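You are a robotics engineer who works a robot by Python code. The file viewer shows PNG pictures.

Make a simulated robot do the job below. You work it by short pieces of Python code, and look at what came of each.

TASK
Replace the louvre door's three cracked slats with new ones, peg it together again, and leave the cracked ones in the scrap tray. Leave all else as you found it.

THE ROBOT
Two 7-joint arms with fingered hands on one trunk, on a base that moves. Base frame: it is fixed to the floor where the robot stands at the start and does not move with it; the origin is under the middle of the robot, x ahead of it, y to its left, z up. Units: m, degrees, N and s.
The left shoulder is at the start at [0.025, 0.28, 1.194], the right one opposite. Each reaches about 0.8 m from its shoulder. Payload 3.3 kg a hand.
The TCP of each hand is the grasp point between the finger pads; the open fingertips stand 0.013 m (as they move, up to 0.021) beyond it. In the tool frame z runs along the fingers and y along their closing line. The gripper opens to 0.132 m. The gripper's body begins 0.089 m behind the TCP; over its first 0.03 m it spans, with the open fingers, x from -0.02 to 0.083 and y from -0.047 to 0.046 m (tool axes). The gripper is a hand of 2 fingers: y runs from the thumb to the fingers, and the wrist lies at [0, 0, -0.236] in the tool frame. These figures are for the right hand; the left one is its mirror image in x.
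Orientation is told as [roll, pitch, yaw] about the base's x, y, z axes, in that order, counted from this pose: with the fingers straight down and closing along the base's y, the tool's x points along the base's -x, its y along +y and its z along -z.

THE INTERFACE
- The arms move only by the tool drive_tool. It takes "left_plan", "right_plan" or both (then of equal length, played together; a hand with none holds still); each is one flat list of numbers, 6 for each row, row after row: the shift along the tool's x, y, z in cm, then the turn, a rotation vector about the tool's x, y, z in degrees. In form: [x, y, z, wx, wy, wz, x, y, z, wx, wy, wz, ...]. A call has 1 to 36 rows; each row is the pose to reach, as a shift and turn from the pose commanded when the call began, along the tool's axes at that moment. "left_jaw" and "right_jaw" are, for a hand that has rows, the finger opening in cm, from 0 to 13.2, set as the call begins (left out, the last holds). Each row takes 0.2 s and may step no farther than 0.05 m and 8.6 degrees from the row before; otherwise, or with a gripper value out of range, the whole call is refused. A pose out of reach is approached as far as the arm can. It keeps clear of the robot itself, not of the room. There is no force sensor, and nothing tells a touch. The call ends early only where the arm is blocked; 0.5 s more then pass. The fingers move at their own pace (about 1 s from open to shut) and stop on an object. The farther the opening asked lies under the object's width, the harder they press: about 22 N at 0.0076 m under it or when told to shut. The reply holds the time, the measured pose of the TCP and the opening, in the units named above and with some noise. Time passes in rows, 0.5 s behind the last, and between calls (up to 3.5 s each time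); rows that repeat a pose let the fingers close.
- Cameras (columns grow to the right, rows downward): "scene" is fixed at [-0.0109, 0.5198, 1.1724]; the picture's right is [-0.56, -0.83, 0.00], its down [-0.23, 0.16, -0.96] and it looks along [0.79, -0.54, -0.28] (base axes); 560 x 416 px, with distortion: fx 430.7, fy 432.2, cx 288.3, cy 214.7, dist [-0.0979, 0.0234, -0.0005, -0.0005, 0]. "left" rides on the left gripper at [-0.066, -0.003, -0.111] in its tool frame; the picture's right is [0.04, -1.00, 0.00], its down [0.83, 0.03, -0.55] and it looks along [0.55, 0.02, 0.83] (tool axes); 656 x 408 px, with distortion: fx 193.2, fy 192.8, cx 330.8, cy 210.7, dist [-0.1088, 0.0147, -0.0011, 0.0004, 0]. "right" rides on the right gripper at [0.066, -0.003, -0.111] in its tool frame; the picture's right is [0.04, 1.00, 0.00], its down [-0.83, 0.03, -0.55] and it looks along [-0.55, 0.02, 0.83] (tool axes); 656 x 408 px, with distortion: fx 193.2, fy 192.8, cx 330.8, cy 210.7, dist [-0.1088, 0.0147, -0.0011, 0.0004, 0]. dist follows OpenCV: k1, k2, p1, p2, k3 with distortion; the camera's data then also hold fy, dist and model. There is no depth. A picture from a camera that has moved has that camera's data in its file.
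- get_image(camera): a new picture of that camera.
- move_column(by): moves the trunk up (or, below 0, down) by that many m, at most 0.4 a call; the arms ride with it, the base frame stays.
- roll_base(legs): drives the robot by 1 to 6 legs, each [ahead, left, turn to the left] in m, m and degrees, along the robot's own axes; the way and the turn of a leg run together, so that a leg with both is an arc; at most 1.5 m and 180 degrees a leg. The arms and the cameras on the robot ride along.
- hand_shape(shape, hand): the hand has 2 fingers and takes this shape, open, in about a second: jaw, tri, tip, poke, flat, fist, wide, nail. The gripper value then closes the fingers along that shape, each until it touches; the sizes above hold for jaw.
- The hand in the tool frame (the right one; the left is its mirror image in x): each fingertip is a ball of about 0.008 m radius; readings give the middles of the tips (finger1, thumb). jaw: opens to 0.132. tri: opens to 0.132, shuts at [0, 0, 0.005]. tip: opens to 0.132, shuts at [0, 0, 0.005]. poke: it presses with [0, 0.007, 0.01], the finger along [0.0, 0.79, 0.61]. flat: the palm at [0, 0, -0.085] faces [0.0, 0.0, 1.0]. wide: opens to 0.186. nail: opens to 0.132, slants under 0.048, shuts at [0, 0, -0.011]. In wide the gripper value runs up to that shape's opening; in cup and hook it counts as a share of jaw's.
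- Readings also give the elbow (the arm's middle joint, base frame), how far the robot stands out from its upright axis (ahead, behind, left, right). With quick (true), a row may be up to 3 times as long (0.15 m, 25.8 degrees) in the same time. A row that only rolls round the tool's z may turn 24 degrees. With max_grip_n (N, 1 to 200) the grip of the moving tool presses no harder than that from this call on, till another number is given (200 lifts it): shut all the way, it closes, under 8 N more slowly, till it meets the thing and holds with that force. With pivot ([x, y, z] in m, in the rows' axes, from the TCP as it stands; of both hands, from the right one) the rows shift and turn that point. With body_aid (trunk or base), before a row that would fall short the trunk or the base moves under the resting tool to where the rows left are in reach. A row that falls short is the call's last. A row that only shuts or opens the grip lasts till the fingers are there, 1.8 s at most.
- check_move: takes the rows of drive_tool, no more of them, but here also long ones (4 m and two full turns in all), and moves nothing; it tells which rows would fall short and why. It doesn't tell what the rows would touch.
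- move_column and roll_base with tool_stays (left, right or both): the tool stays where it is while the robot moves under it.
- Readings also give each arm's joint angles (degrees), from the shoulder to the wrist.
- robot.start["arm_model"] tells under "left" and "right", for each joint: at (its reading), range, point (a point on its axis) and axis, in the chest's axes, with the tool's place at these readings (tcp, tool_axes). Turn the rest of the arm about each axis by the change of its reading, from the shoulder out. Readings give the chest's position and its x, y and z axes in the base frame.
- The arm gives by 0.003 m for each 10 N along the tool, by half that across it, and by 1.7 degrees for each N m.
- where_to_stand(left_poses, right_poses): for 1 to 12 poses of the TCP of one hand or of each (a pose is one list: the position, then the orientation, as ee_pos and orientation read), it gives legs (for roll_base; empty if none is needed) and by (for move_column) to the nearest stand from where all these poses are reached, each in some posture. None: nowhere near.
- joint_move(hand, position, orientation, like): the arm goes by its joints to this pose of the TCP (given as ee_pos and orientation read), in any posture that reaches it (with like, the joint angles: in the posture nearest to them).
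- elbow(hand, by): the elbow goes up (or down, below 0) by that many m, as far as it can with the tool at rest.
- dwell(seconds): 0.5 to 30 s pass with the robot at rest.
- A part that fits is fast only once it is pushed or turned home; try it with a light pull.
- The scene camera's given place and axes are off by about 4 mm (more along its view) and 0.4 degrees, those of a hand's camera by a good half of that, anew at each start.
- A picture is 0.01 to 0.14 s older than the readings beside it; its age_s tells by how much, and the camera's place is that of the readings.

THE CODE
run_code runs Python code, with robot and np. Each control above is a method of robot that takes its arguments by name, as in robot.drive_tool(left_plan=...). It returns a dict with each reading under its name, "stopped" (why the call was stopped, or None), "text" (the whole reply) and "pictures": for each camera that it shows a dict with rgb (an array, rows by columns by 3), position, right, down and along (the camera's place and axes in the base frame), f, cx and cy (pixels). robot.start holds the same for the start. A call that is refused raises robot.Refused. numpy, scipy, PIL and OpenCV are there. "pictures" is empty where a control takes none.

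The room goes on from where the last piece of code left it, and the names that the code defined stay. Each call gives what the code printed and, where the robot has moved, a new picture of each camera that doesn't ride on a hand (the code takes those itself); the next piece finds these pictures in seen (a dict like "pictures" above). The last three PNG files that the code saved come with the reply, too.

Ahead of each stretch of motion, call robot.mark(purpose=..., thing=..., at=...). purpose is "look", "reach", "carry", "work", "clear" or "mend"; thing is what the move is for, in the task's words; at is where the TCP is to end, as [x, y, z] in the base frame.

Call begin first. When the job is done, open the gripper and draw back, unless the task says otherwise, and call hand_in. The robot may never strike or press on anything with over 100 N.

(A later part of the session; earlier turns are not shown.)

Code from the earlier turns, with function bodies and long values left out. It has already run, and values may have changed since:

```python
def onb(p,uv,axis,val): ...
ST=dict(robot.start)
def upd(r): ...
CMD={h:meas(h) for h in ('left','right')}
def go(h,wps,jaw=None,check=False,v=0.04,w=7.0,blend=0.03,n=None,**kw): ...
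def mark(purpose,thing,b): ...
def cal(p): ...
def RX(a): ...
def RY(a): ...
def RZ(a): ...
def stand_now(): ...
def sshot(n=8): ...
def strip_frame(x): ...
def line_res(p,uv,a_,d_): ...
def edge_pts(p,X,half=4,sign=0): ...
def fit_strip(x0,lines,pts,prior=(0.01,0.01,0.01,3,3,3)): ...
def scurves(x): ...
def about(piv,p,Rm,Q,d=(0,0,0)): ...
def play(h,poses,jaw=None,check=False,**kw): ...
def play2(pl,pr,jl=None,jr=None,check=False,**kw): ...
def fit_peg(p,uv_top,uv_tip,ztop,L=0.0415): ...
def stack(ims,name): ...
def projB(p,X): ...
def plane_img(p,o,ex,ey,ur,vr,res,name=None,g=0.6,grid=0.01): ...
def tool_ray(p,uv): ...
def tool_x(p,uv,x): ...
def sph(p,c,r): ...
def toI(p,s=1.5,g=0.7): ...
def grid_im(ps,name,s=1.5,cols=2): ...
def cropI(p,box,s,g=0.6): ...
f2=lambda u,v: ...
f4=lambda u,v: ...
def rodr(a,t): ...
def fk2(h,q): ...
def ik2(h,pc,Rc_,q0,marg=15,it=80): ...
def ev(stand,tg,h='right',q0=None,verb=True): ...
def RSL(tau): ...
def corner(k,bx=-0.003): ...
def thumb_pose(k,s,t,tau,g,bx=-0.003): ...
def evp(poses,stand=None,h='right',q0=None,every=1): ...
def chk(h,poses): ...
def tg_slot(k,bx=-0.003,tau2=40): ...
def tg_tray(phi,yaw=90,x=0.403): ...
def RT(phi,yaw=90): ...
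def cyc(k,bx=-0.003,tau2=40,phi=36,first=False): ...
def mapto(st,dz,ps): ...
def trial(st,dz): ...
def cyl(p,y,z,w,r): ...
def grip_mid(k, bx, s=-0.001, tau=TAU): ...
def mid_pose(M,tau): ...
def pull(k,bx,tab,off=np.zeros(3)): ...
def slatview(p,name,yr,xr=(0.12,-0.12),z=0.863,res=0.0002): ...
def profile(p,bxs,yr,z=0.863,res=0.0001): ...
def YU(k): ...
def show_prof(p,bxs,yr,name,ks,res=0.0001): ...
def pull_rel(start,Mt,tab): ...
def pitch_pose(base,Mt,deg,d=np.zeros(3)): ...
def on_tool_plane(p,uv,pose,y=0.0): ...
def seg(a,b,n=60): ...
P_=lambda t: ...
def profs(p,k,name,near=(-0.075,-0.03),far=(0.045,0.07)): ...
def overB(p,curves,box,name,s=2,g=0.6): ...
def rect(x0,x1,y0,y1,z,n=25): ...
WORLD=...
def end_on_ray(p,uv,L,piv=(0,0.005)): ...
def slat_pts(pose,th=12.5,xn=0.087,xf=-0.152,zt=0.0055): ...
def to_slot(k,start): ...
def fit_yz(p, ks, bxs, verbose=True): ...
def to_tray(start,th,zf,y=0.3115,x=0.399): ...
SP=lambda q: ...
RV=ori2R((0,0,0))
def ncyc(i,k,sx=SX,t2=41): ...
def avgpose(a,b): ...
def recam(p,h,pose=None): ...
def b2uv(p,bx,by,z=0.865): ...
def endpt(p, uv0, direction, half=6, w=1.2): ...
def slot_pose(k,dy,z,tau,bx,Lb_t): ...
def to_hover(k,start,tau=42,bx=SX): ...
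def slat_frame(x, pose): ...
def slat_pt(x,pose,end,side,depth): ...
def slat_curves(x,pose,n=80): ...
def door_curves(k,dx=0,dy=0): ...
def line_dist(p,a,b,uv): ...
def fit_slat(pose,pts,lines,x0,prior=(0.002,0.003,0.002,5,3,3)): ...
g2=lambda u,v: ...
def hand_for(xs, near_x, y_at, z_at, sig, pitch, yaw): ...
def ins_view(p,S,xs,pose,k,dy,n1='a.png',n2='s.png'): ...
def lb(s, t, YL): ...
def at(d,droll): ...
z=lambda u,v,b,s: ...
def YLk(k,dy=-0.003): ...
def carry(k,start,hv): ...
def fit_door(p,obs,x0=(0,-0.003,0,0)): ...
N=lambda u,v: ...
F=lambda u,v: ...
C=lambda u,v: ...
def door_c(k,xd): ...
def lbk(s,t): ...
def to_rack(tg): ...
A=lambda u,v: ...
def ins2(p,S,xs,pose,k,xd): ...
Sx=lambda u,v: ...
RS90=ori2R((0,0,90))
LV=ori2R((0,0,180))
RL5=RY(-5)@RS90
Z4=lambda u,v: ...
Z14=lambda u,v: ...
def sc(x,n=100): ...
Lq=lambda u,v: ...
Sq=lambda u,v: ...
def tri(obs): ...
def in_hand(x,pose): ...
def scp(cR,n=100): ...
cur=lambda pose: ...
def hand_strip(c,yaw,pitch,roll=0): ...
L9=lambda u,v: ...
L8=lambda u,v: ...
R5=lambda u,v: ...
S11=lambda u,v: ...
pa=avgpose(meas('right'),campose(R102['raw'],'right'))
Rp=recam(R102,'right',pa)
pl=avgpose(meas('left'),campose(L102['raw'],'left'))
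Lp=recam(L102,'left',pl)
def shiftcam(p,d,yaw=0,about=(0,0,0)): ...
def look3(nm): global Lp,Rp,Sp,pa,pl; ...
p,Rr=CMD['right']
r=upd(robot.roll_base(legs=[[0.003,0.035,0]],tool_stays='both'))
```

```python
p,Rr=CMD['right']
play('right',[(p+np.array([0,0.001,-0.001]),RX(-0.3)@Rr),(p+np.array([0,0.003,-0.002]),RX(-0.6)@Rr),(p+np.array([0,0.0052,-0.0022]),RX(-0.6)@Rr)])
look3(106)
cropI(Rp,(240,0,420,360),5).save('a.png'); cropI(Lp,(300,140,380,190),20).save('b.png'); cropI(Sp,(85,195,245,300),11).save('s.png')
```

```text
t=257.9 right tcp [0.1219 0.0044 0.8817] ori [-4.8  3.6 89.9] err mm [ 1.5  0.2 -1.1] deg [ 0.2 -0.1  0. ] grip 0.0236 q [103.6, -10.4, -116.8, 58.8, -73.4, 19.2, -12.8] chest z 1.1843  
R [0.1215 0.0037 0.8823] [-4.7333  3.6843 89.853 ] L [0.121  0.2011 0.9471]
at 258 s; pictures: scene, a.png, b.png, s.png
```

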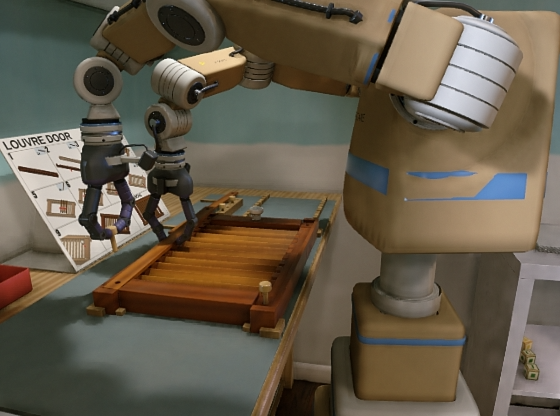

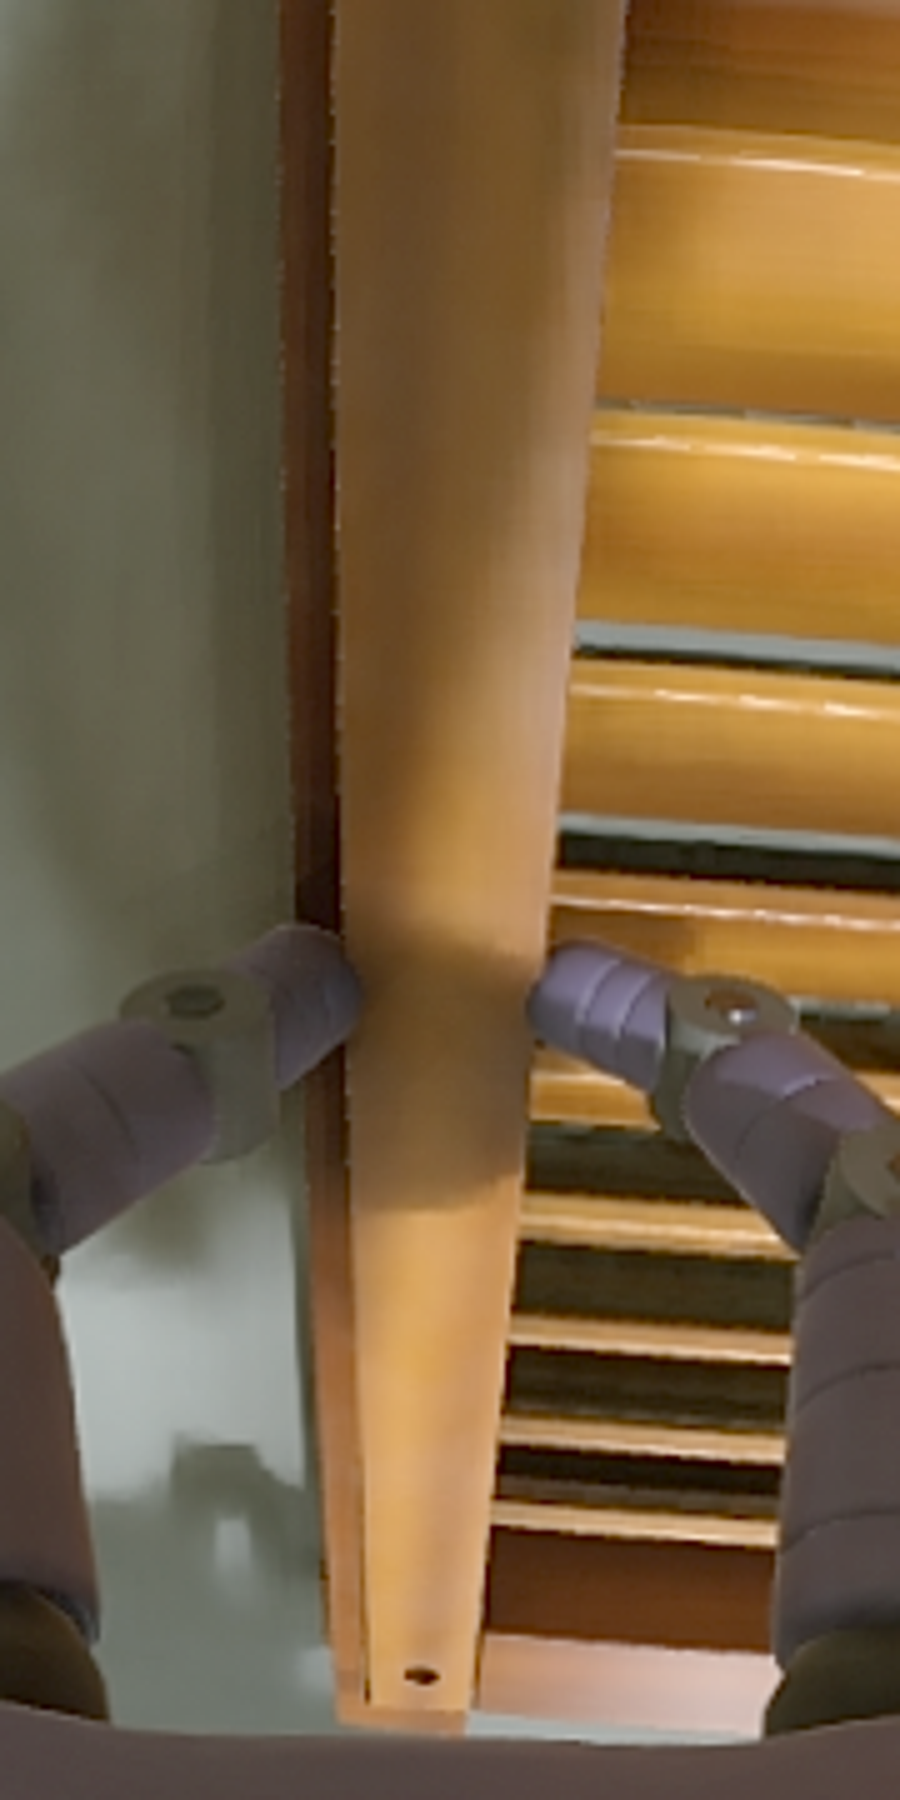

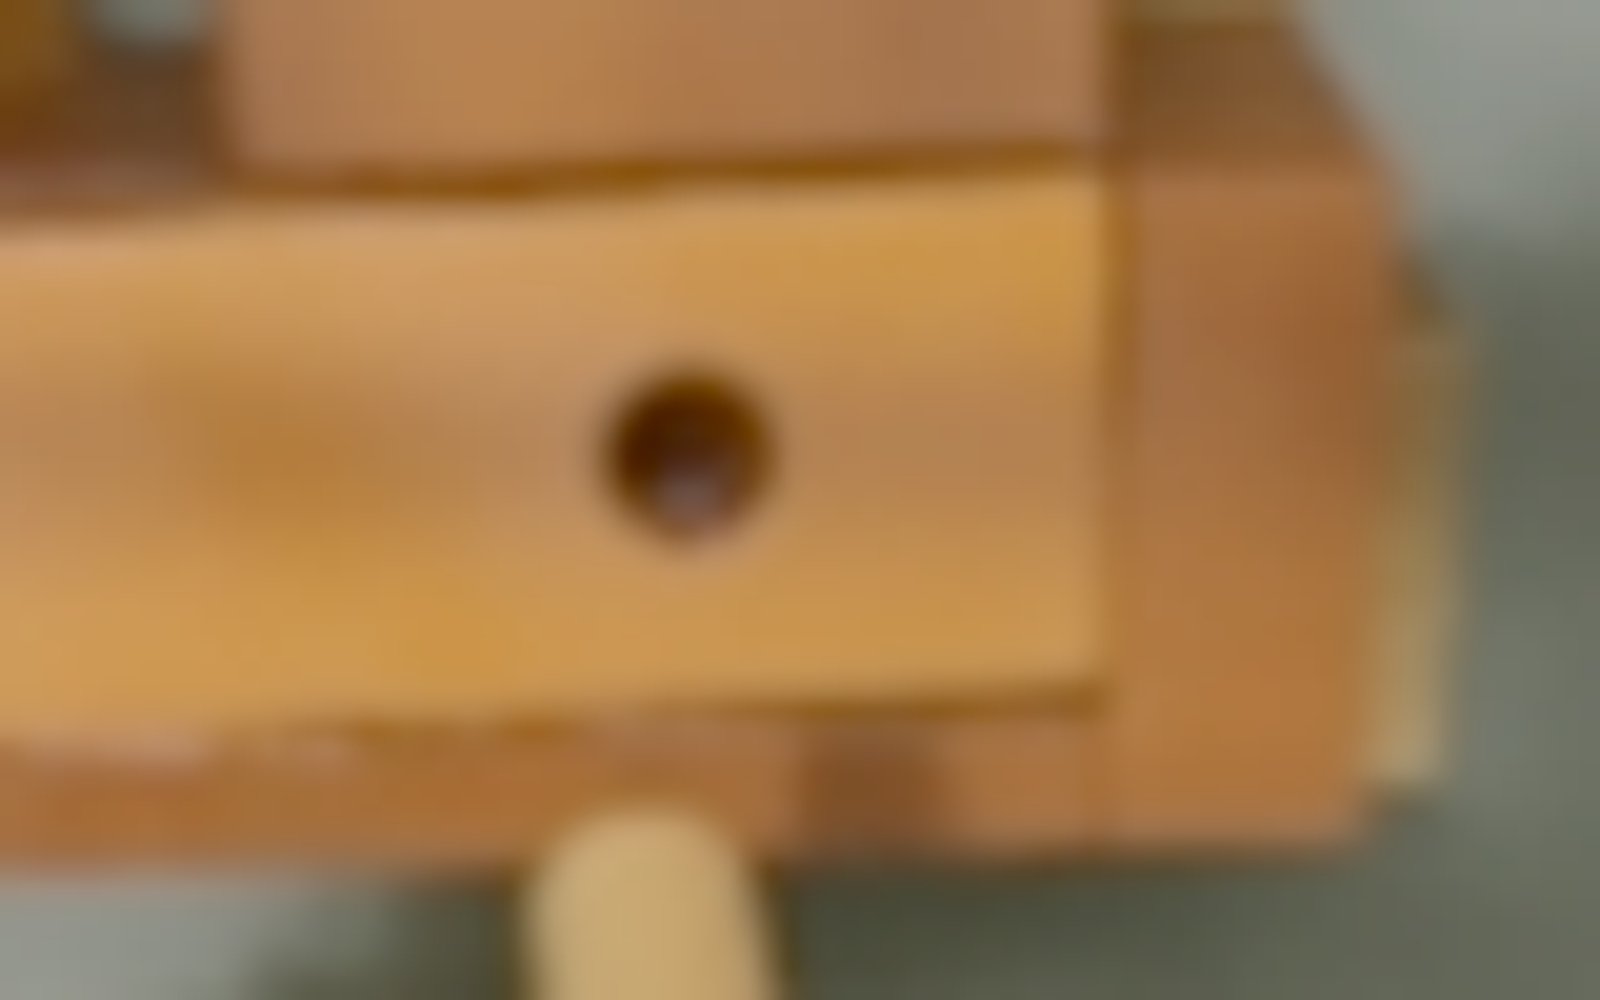

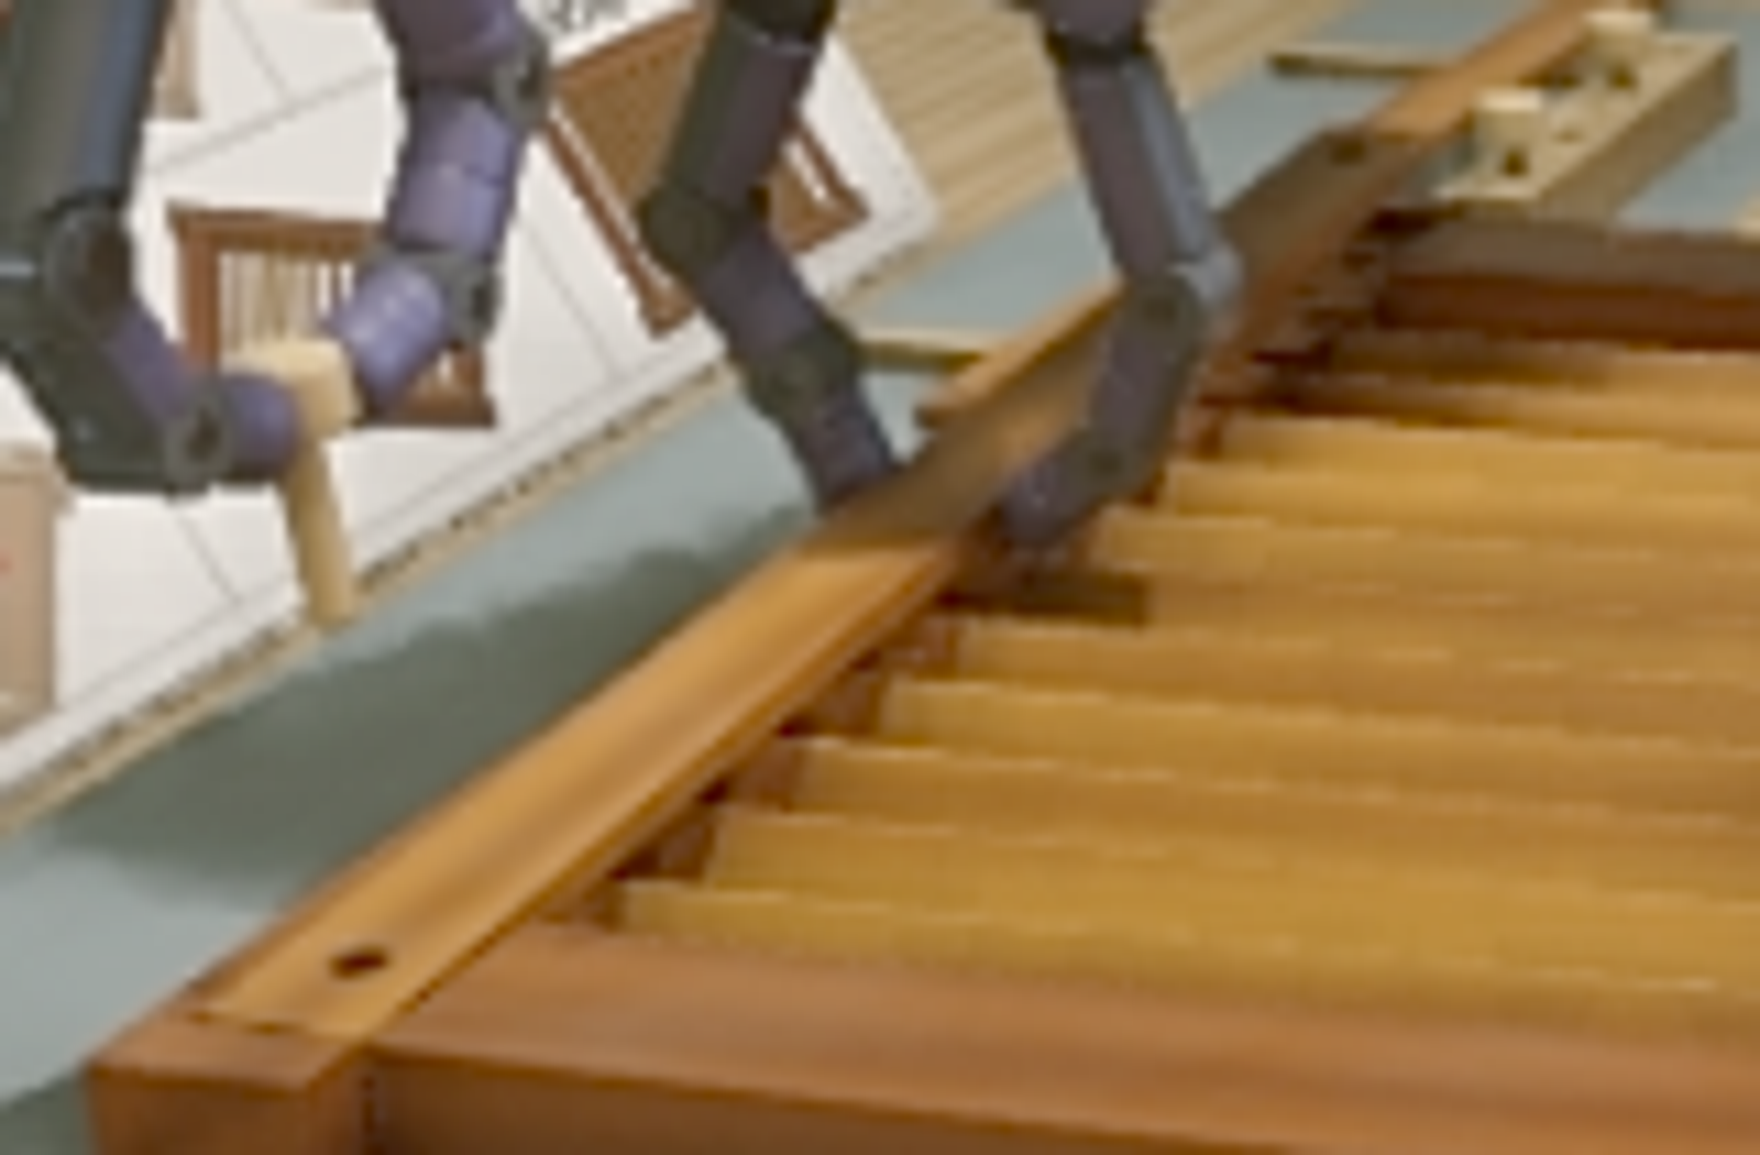

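```python
def edge_u(p,v,u0,half=3,sign=0):
    im=np.asarray(p['rgb']).astype(float); row=(im[v-2:v+3].mean(0)/255)**0.6
    g=np.linalg.norm(np.diff(row,axis=0),axis=1); i0=int(round(u0-0.5)); seg_=g[i0-half:i0+half+1]; i=np.argmax(seg_)+i0-half
    w=g[i-1:i+2]; return (w*np.arange(i-1,i+2)).sum()/w.sum()+0.5
vs=[6,30,60,100,140,176,240,280,310,330]
f0=lambda pts,v:np.interp(v,[q[1] for q in pts],[q[0] for q in pts])
po=[R5(*q) for q in [(277,20),(284,500),(295,880),(309,1200),(329,1550),(339,1700)]]
pf=[R5(*q) for q in [(333,20),(337,500),(344,880),(352,1200),(365,1550),(371,1680)]]; pn=[R5(*q) for q in [(625,20),(586,500),(553,880),(520,1200),(486,1550),(473,1680)]]
E=lambda pts:[np.array([edge_u(Rp,v,f0(pts,v),2),v]) for v in vs]
eo,ef,en=E(po),E(pf),E(pn)
o=np.array([onb(Rp,q,2,0.8705) for q in eo]); ko,bo=np.polyfit(o[:,1],o[:,0],1); print(np.round((o[:,0]-ko*o[:,1]-bo)*1000,1),ko,bo)
mid=[]
for a,b in zip(ef,en):
    zt=0.88
    for i in range(3):
        A_=onb(Rp,a,2,zt); B_=onb(Rp,b,2,zt); zt=0.8812-0.0445*(A_[1]-0.002)
    mid.append((0.5*(A_+B_)).tolist()+[A_[0]-B_[0]])
mid=np.array(mid); rel=mid[:,0]-(ko*mid[:,1]+bo-0.0231); print(np.round(np.c_[mid[:,1],rel,mid[:,3]]*1000,1))
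k_,b_=np.polyfit(mid[:,1],rel,1); print('offset at left, mid, right end (mm)',[round((k_*y+b_)*1000,2) for y in (0.22,0,-0.22)])
```

```text
[ 0.1  0.1  0.1  0.  -0.2 -0.1 -0.3  0.2 -0.1  0.2] 0.0042867169082383355 0.14458970318230943
[[-96.9   1.3  26.3]
 [-87.4   1.5  25.8]
 [-74.8   1.3  26.1]
 [-56.5   1.3  26.3]
 [-35.5   1.4  26.4]
 [-13.3   1.1  26.6]
 [ 39.6   0.9  26.6]
 [ 88.5   0.3  26.4]
 [140.9  -0.   26.7]
 [188.6  -0.5  26.3]]
offset at left, mid, right end (mm) [np.float64(-0.52), np.float64(0.91), np.float64(2.35)]
at 258 s; pictures: none, as the robot has not moved
```

```python
p,Rr=CMD['right']
play('right',[(p+np.array([-0.0014,0.0002,-0.0008]),RZ(-0.37)@Rr)])
look3(107)
def lateral(Rp,po,pf,pn,ztop,slope,y0=0.002,off=-0.0231):
    E=lambda pts:[np.array([edge_u(Rp,v,f0(pts,v),2),v]) for v in vs]
    eo,ef,en=E(po),E(pf),E(pn)
    o=np.array([onb(Rp,q,2,0.8705) for q in eo]); ko,bo=np.polyfit(o[:,1],o[:,0],1); print('edge res',np.round((o[:,0]-ko*o[:,1]-bo)*1000,1),round(ko,4),round(bo,4))
    mid=[]
    for a,b in zip(ef,en):
        zt=0.88
        for i in range(3):
            A_=onb(Rp,a,2,zt); B_=onb(Rp,b,2,zt); zt=ztop+slope*(A_[1]-y0)
        mid.append((0.5*(A_+B_)).tolist()+[A_[0]-B_[0]])
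    mid=np.array(mid); rel=mid[:,0]-(ko*mid[:,1]+bo+off); print(np.round(rel*1000,1),np.round(mid[:,3]*1000,1))
    k_,b_=np.polyfit(mid[:,1],rel,1); print('offset at left, mid, right end (mm)',[round(float(k_*y+b_)*1000,2) for y in (0.22,0,-0.22)])
lateral(Rp,[q-np.array([1.8*(1-q[1]/340),0]) for q in po],pf,pn,0.8812+pa[0][2]-0.8823,-0.0445)
cropI(Rp,(240,0,420,360),5).save('a.png'); cropI(Lp,(300,140,380,190),20).save('b.png')
```

```text
t=258.4 right tcp [0.1218 0.0048 0.8827] ori [-4.7  3.7 89.2] err mm [2.7 0.5 0.7] deg [ 0.1  0.  -0.2] grip 0.0234 q [103.5, -10.4, -116.6, 58.9, -73.6, 19.0, -12.1] chest z 1.1844  
R [0.1209 0.0048 0.8827] [-4.7272  3.6832 89.2928] L [0.121  0.201  0.9471]
edge res [-0.   0.6 -0.1 -0.  -0.2 -0.2 -0.3  0.1 -0.1  0.3] 0.006 0.1444
[ 0.2 -0.   0.3  0.4  0.7  0.6  0.8  0.4  0.3  0.7] [26.3 26.7 26.2 26.3 26.4 26.6 26.5 26.7 27.1 26.1]
offset at left, mid, right end (mm) [0.69, 0.42, 0.16]
at 258 s; pictures: scene, a.png, b.png
```

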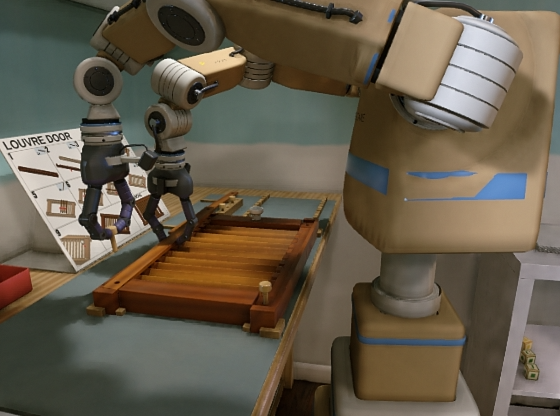

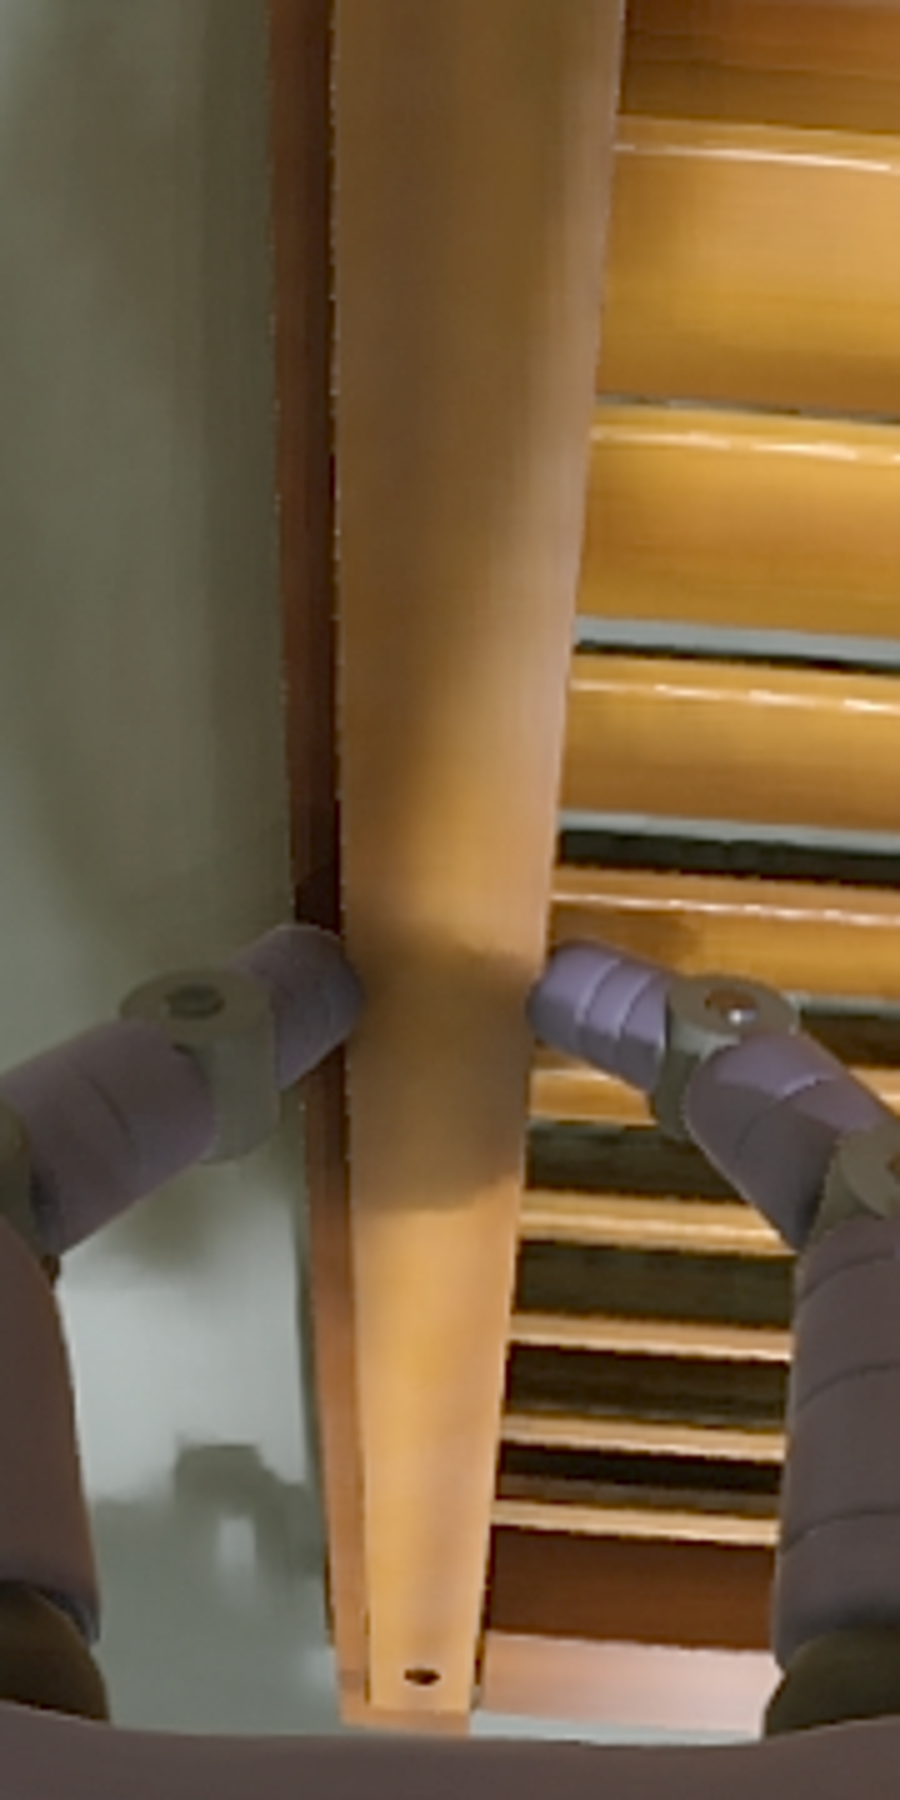

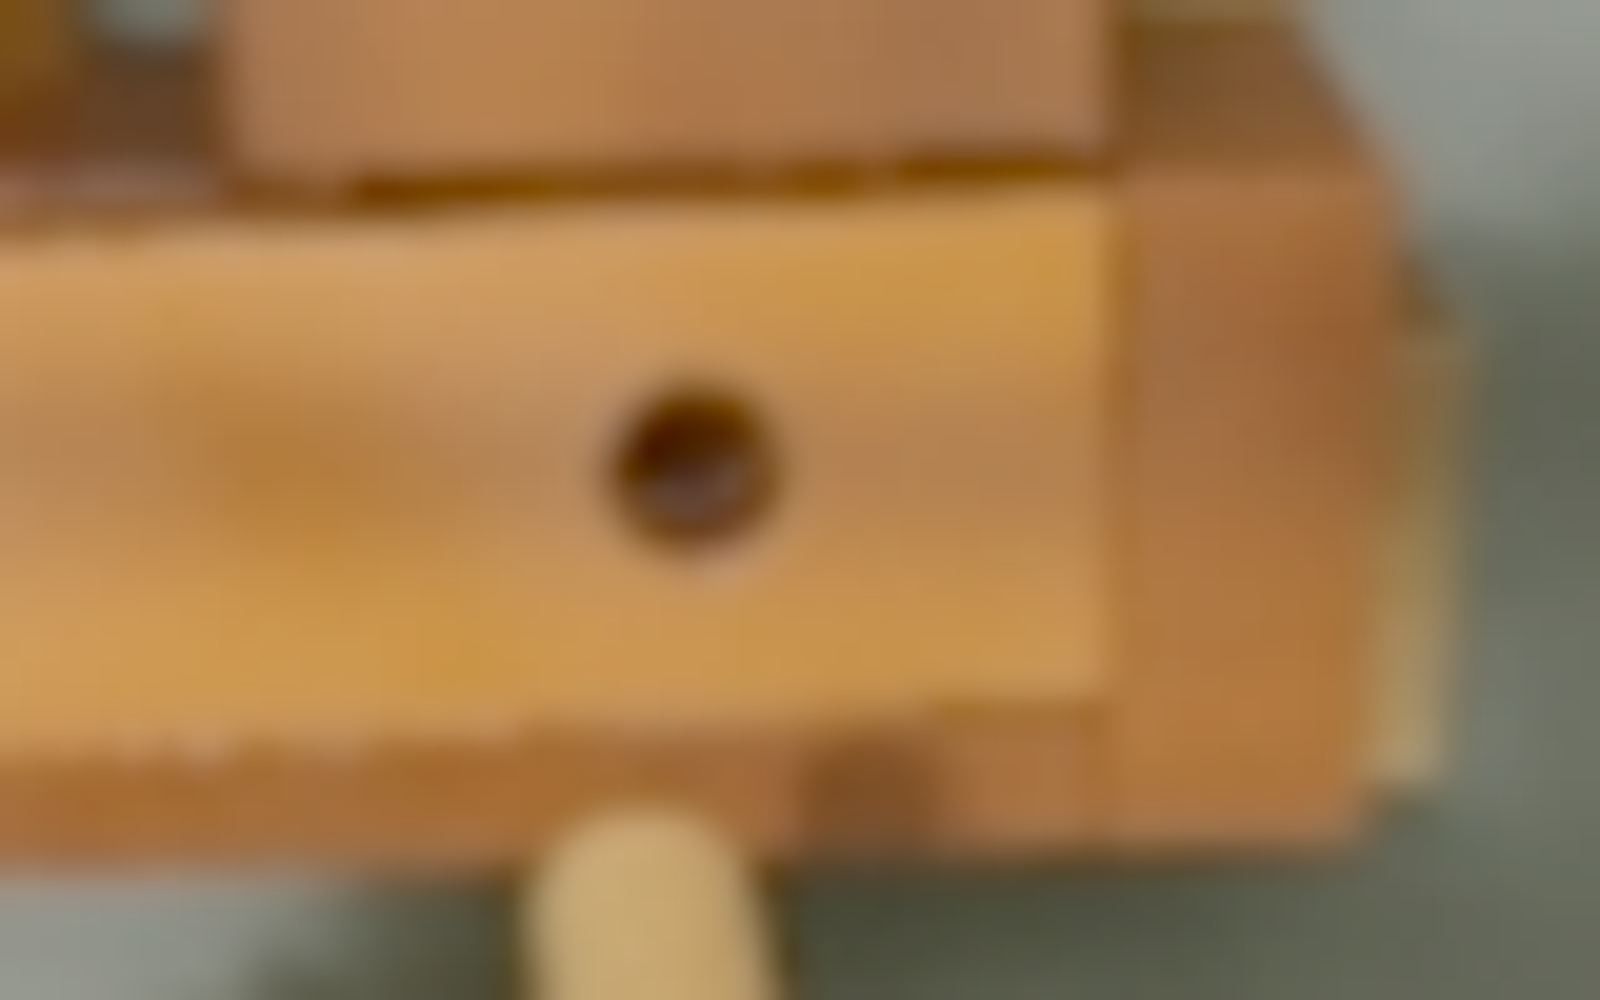

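```python
p,Rr=CMD['right']
mark('clear','far cover strip',p+np.array([0,0,0.02]))
play('right',[(p,Rr),(p+np.array([0,0,0.004]),Rr),(p+np.array([0,-0.004,0.016]),Rr)],jaw=3.8)
look3(108)
cropI(Rp,(240,0,420,360),5).save('a.png'); cropI(Lp,(300,140,380,190),20).save('b.png'); cropI(Sp,(85,195,245,300),11).save('s.png')
```

```text
t=260.0 right tcp [0.119  0.0016 0.8975] ori [-4.8  3.7 89.5] err mm [-0.1  1.3 -0.5] deg [ 0.1 -0.1  0. ] grip 0.0402 q [107.1, -9.3, -118.0, 62.5, -72.3, 21.8, -10.1] chest z 1.1848  
R [0.1192 0.0017 0.8977] [-4.8083  3.656  89.4076] L [0.1208 0.201  0.9473]
at 260 s; pictures: scene, a.png, b.png, s.png
```

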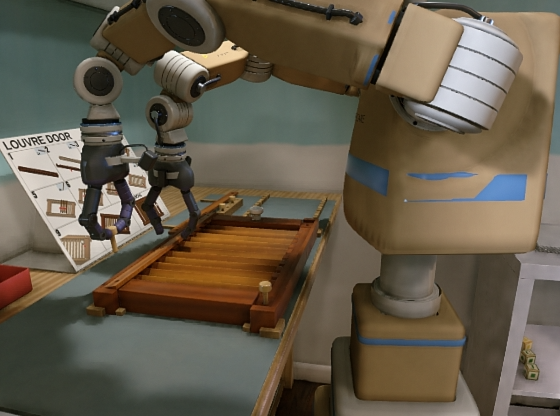

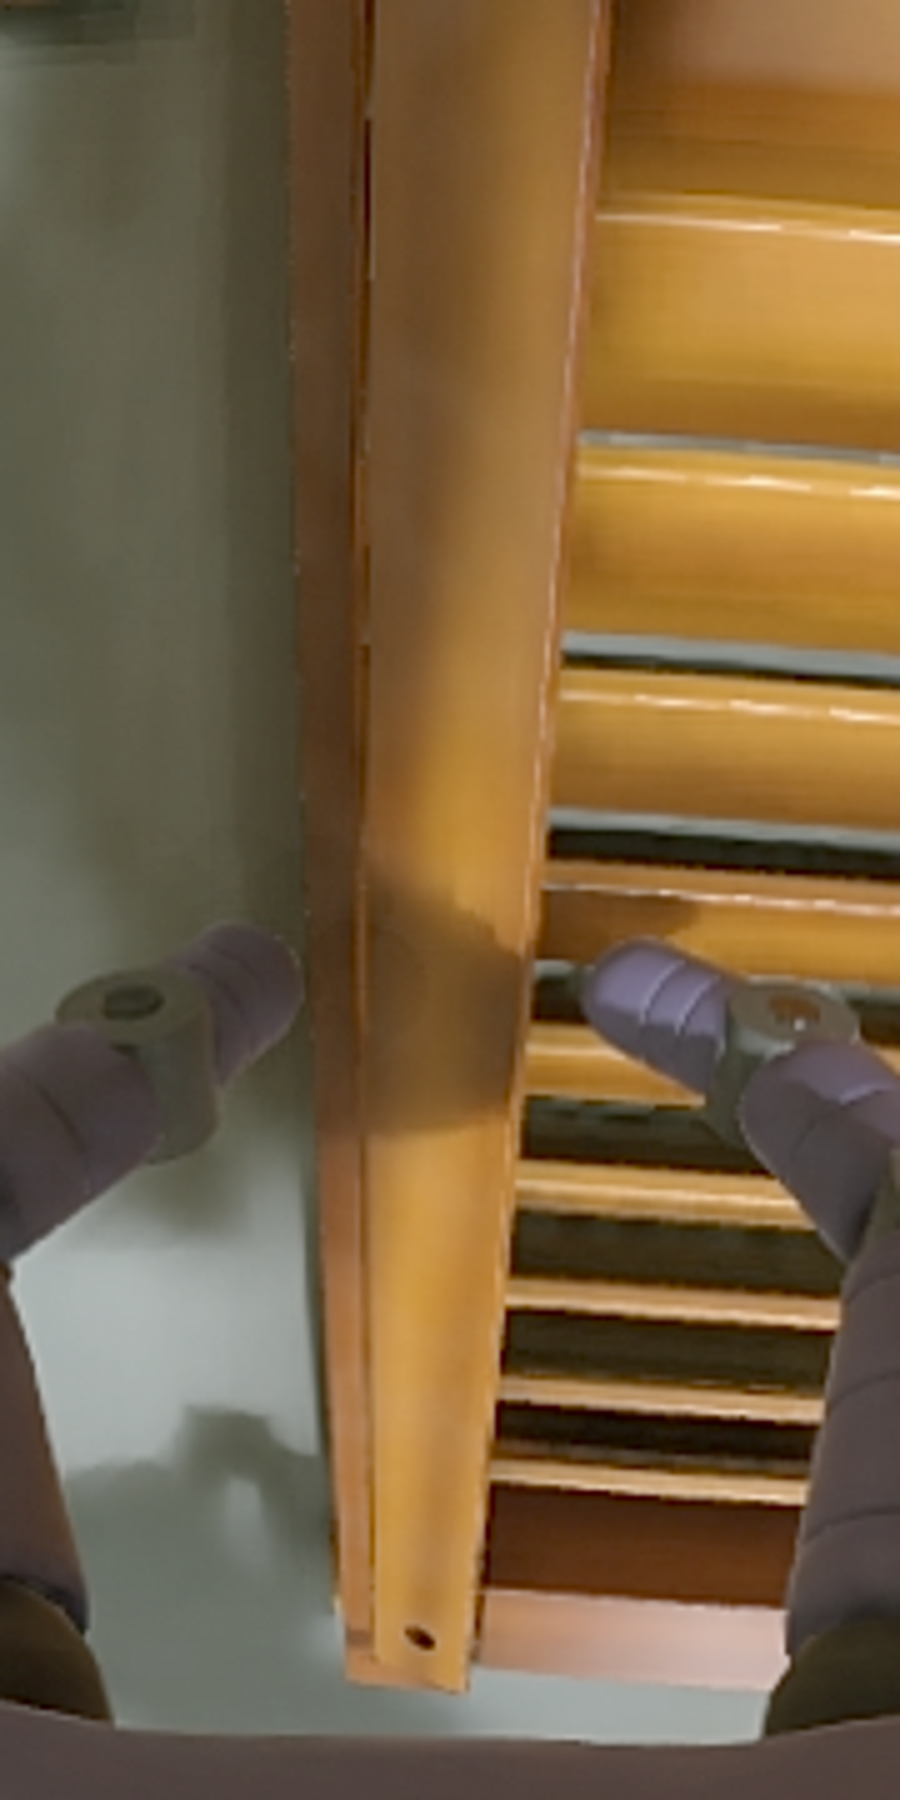

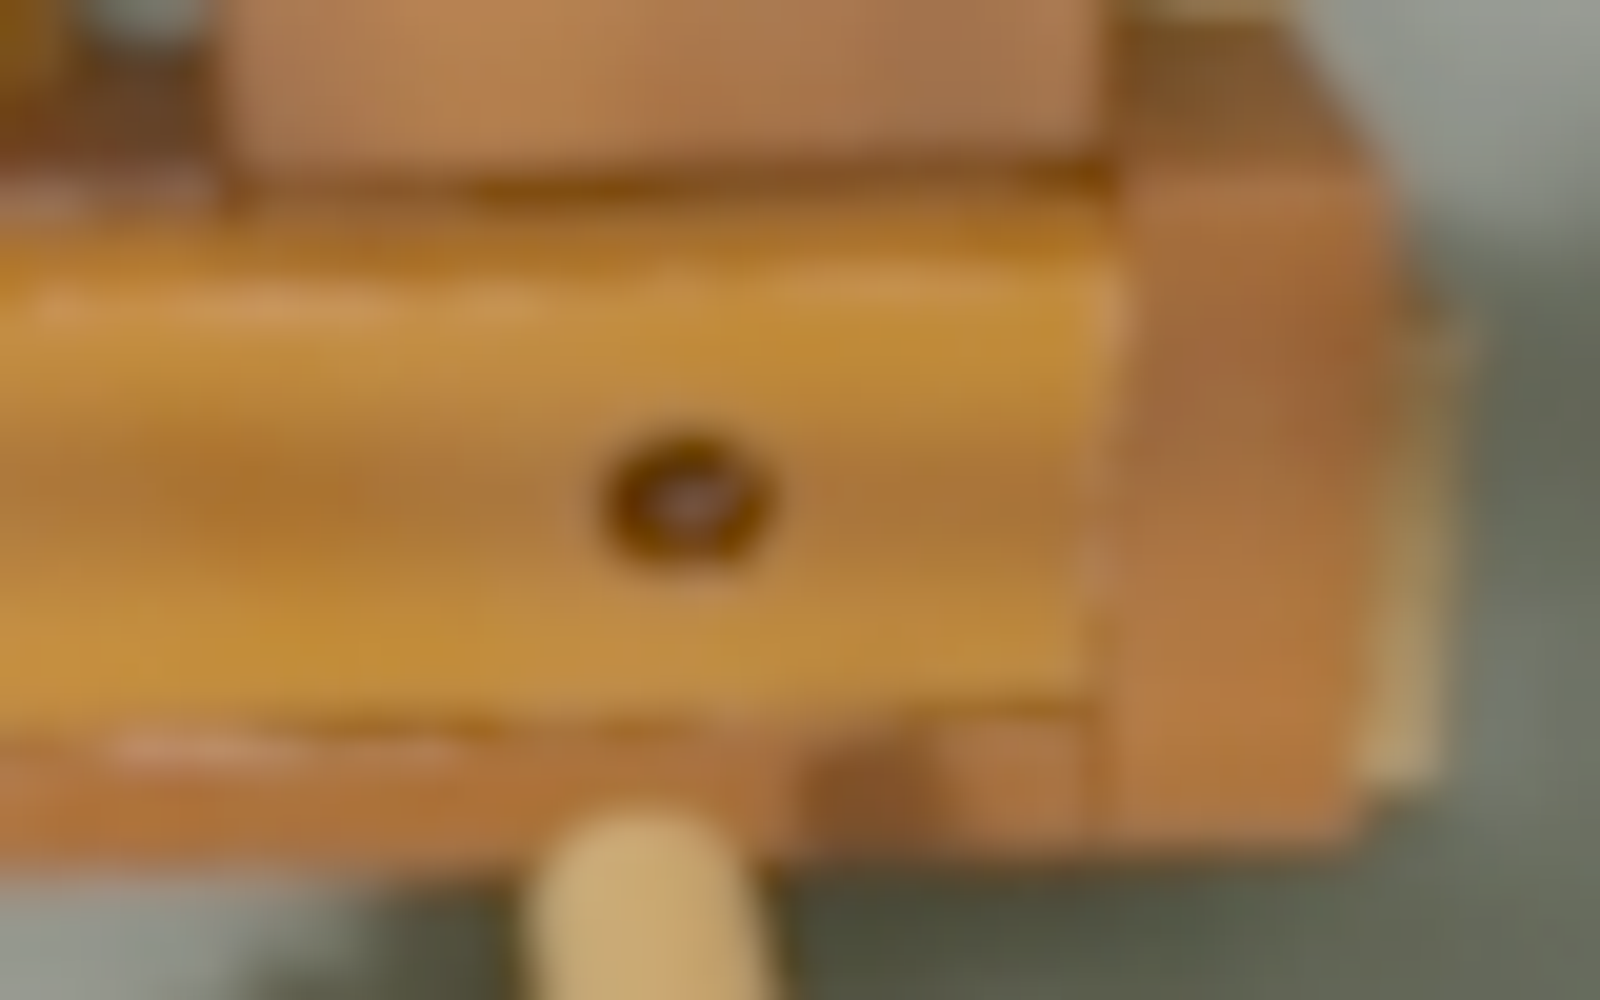

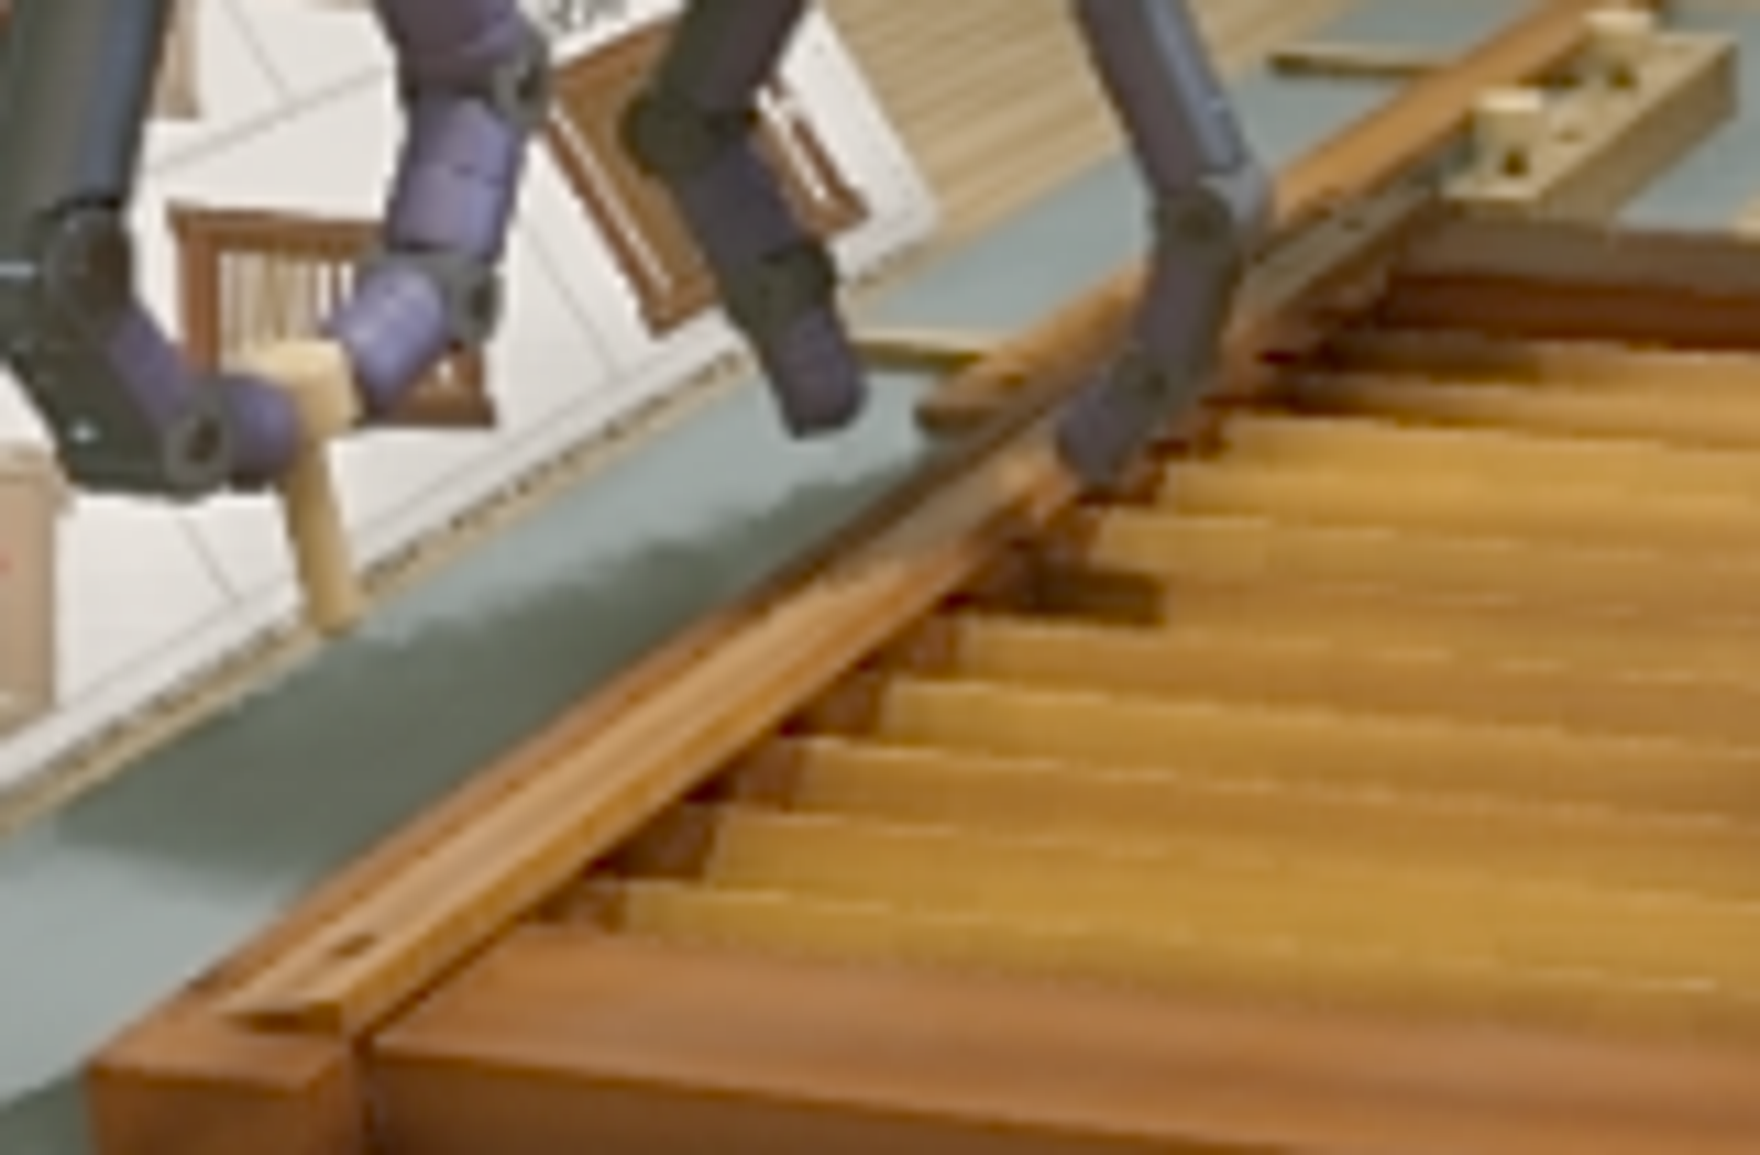

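```python
tg=np.array([0.121,-0.15,0.884])
mark('work','far cover strip',tg+np.array([0.008,0,0]))
go('right',[(np.array([0.120,-0.13,0.897]),RL5),(tg,RL5)],v=0.04,blend=0.015)
look3(109)
cropI(Rp,(230,10,450,260),7).save('a.png')
print(ST['right_fingertips'], pa[0]+pa[1]@np.array([0,0.0285,0.005]))
```

```text
t=262.3 right tcp [ 0.1217 -0.1499  0.8842] ori [-5.  -0.1 89.9] err mm [0.7 0.1 0.2] deg [ 0.1 -0.  -0.1] grip 0.0402 q [108.7, 23.7, -117.9, 93.4, -67.0, 9.3, -13.3] chest z 1.1867  
R [ 0.1216 -0.1492  0.8843] [-4.9426 -0.09   89.8197] L [0.1199 0.1997 0.948 ]
[[-0.0001, 0.0274, 0.0058], [0.0004, -0.0277, 0.0044]] [ 0.0936 -0.1491  0.8768]
at 262 s; pictures: scene, a.png
```

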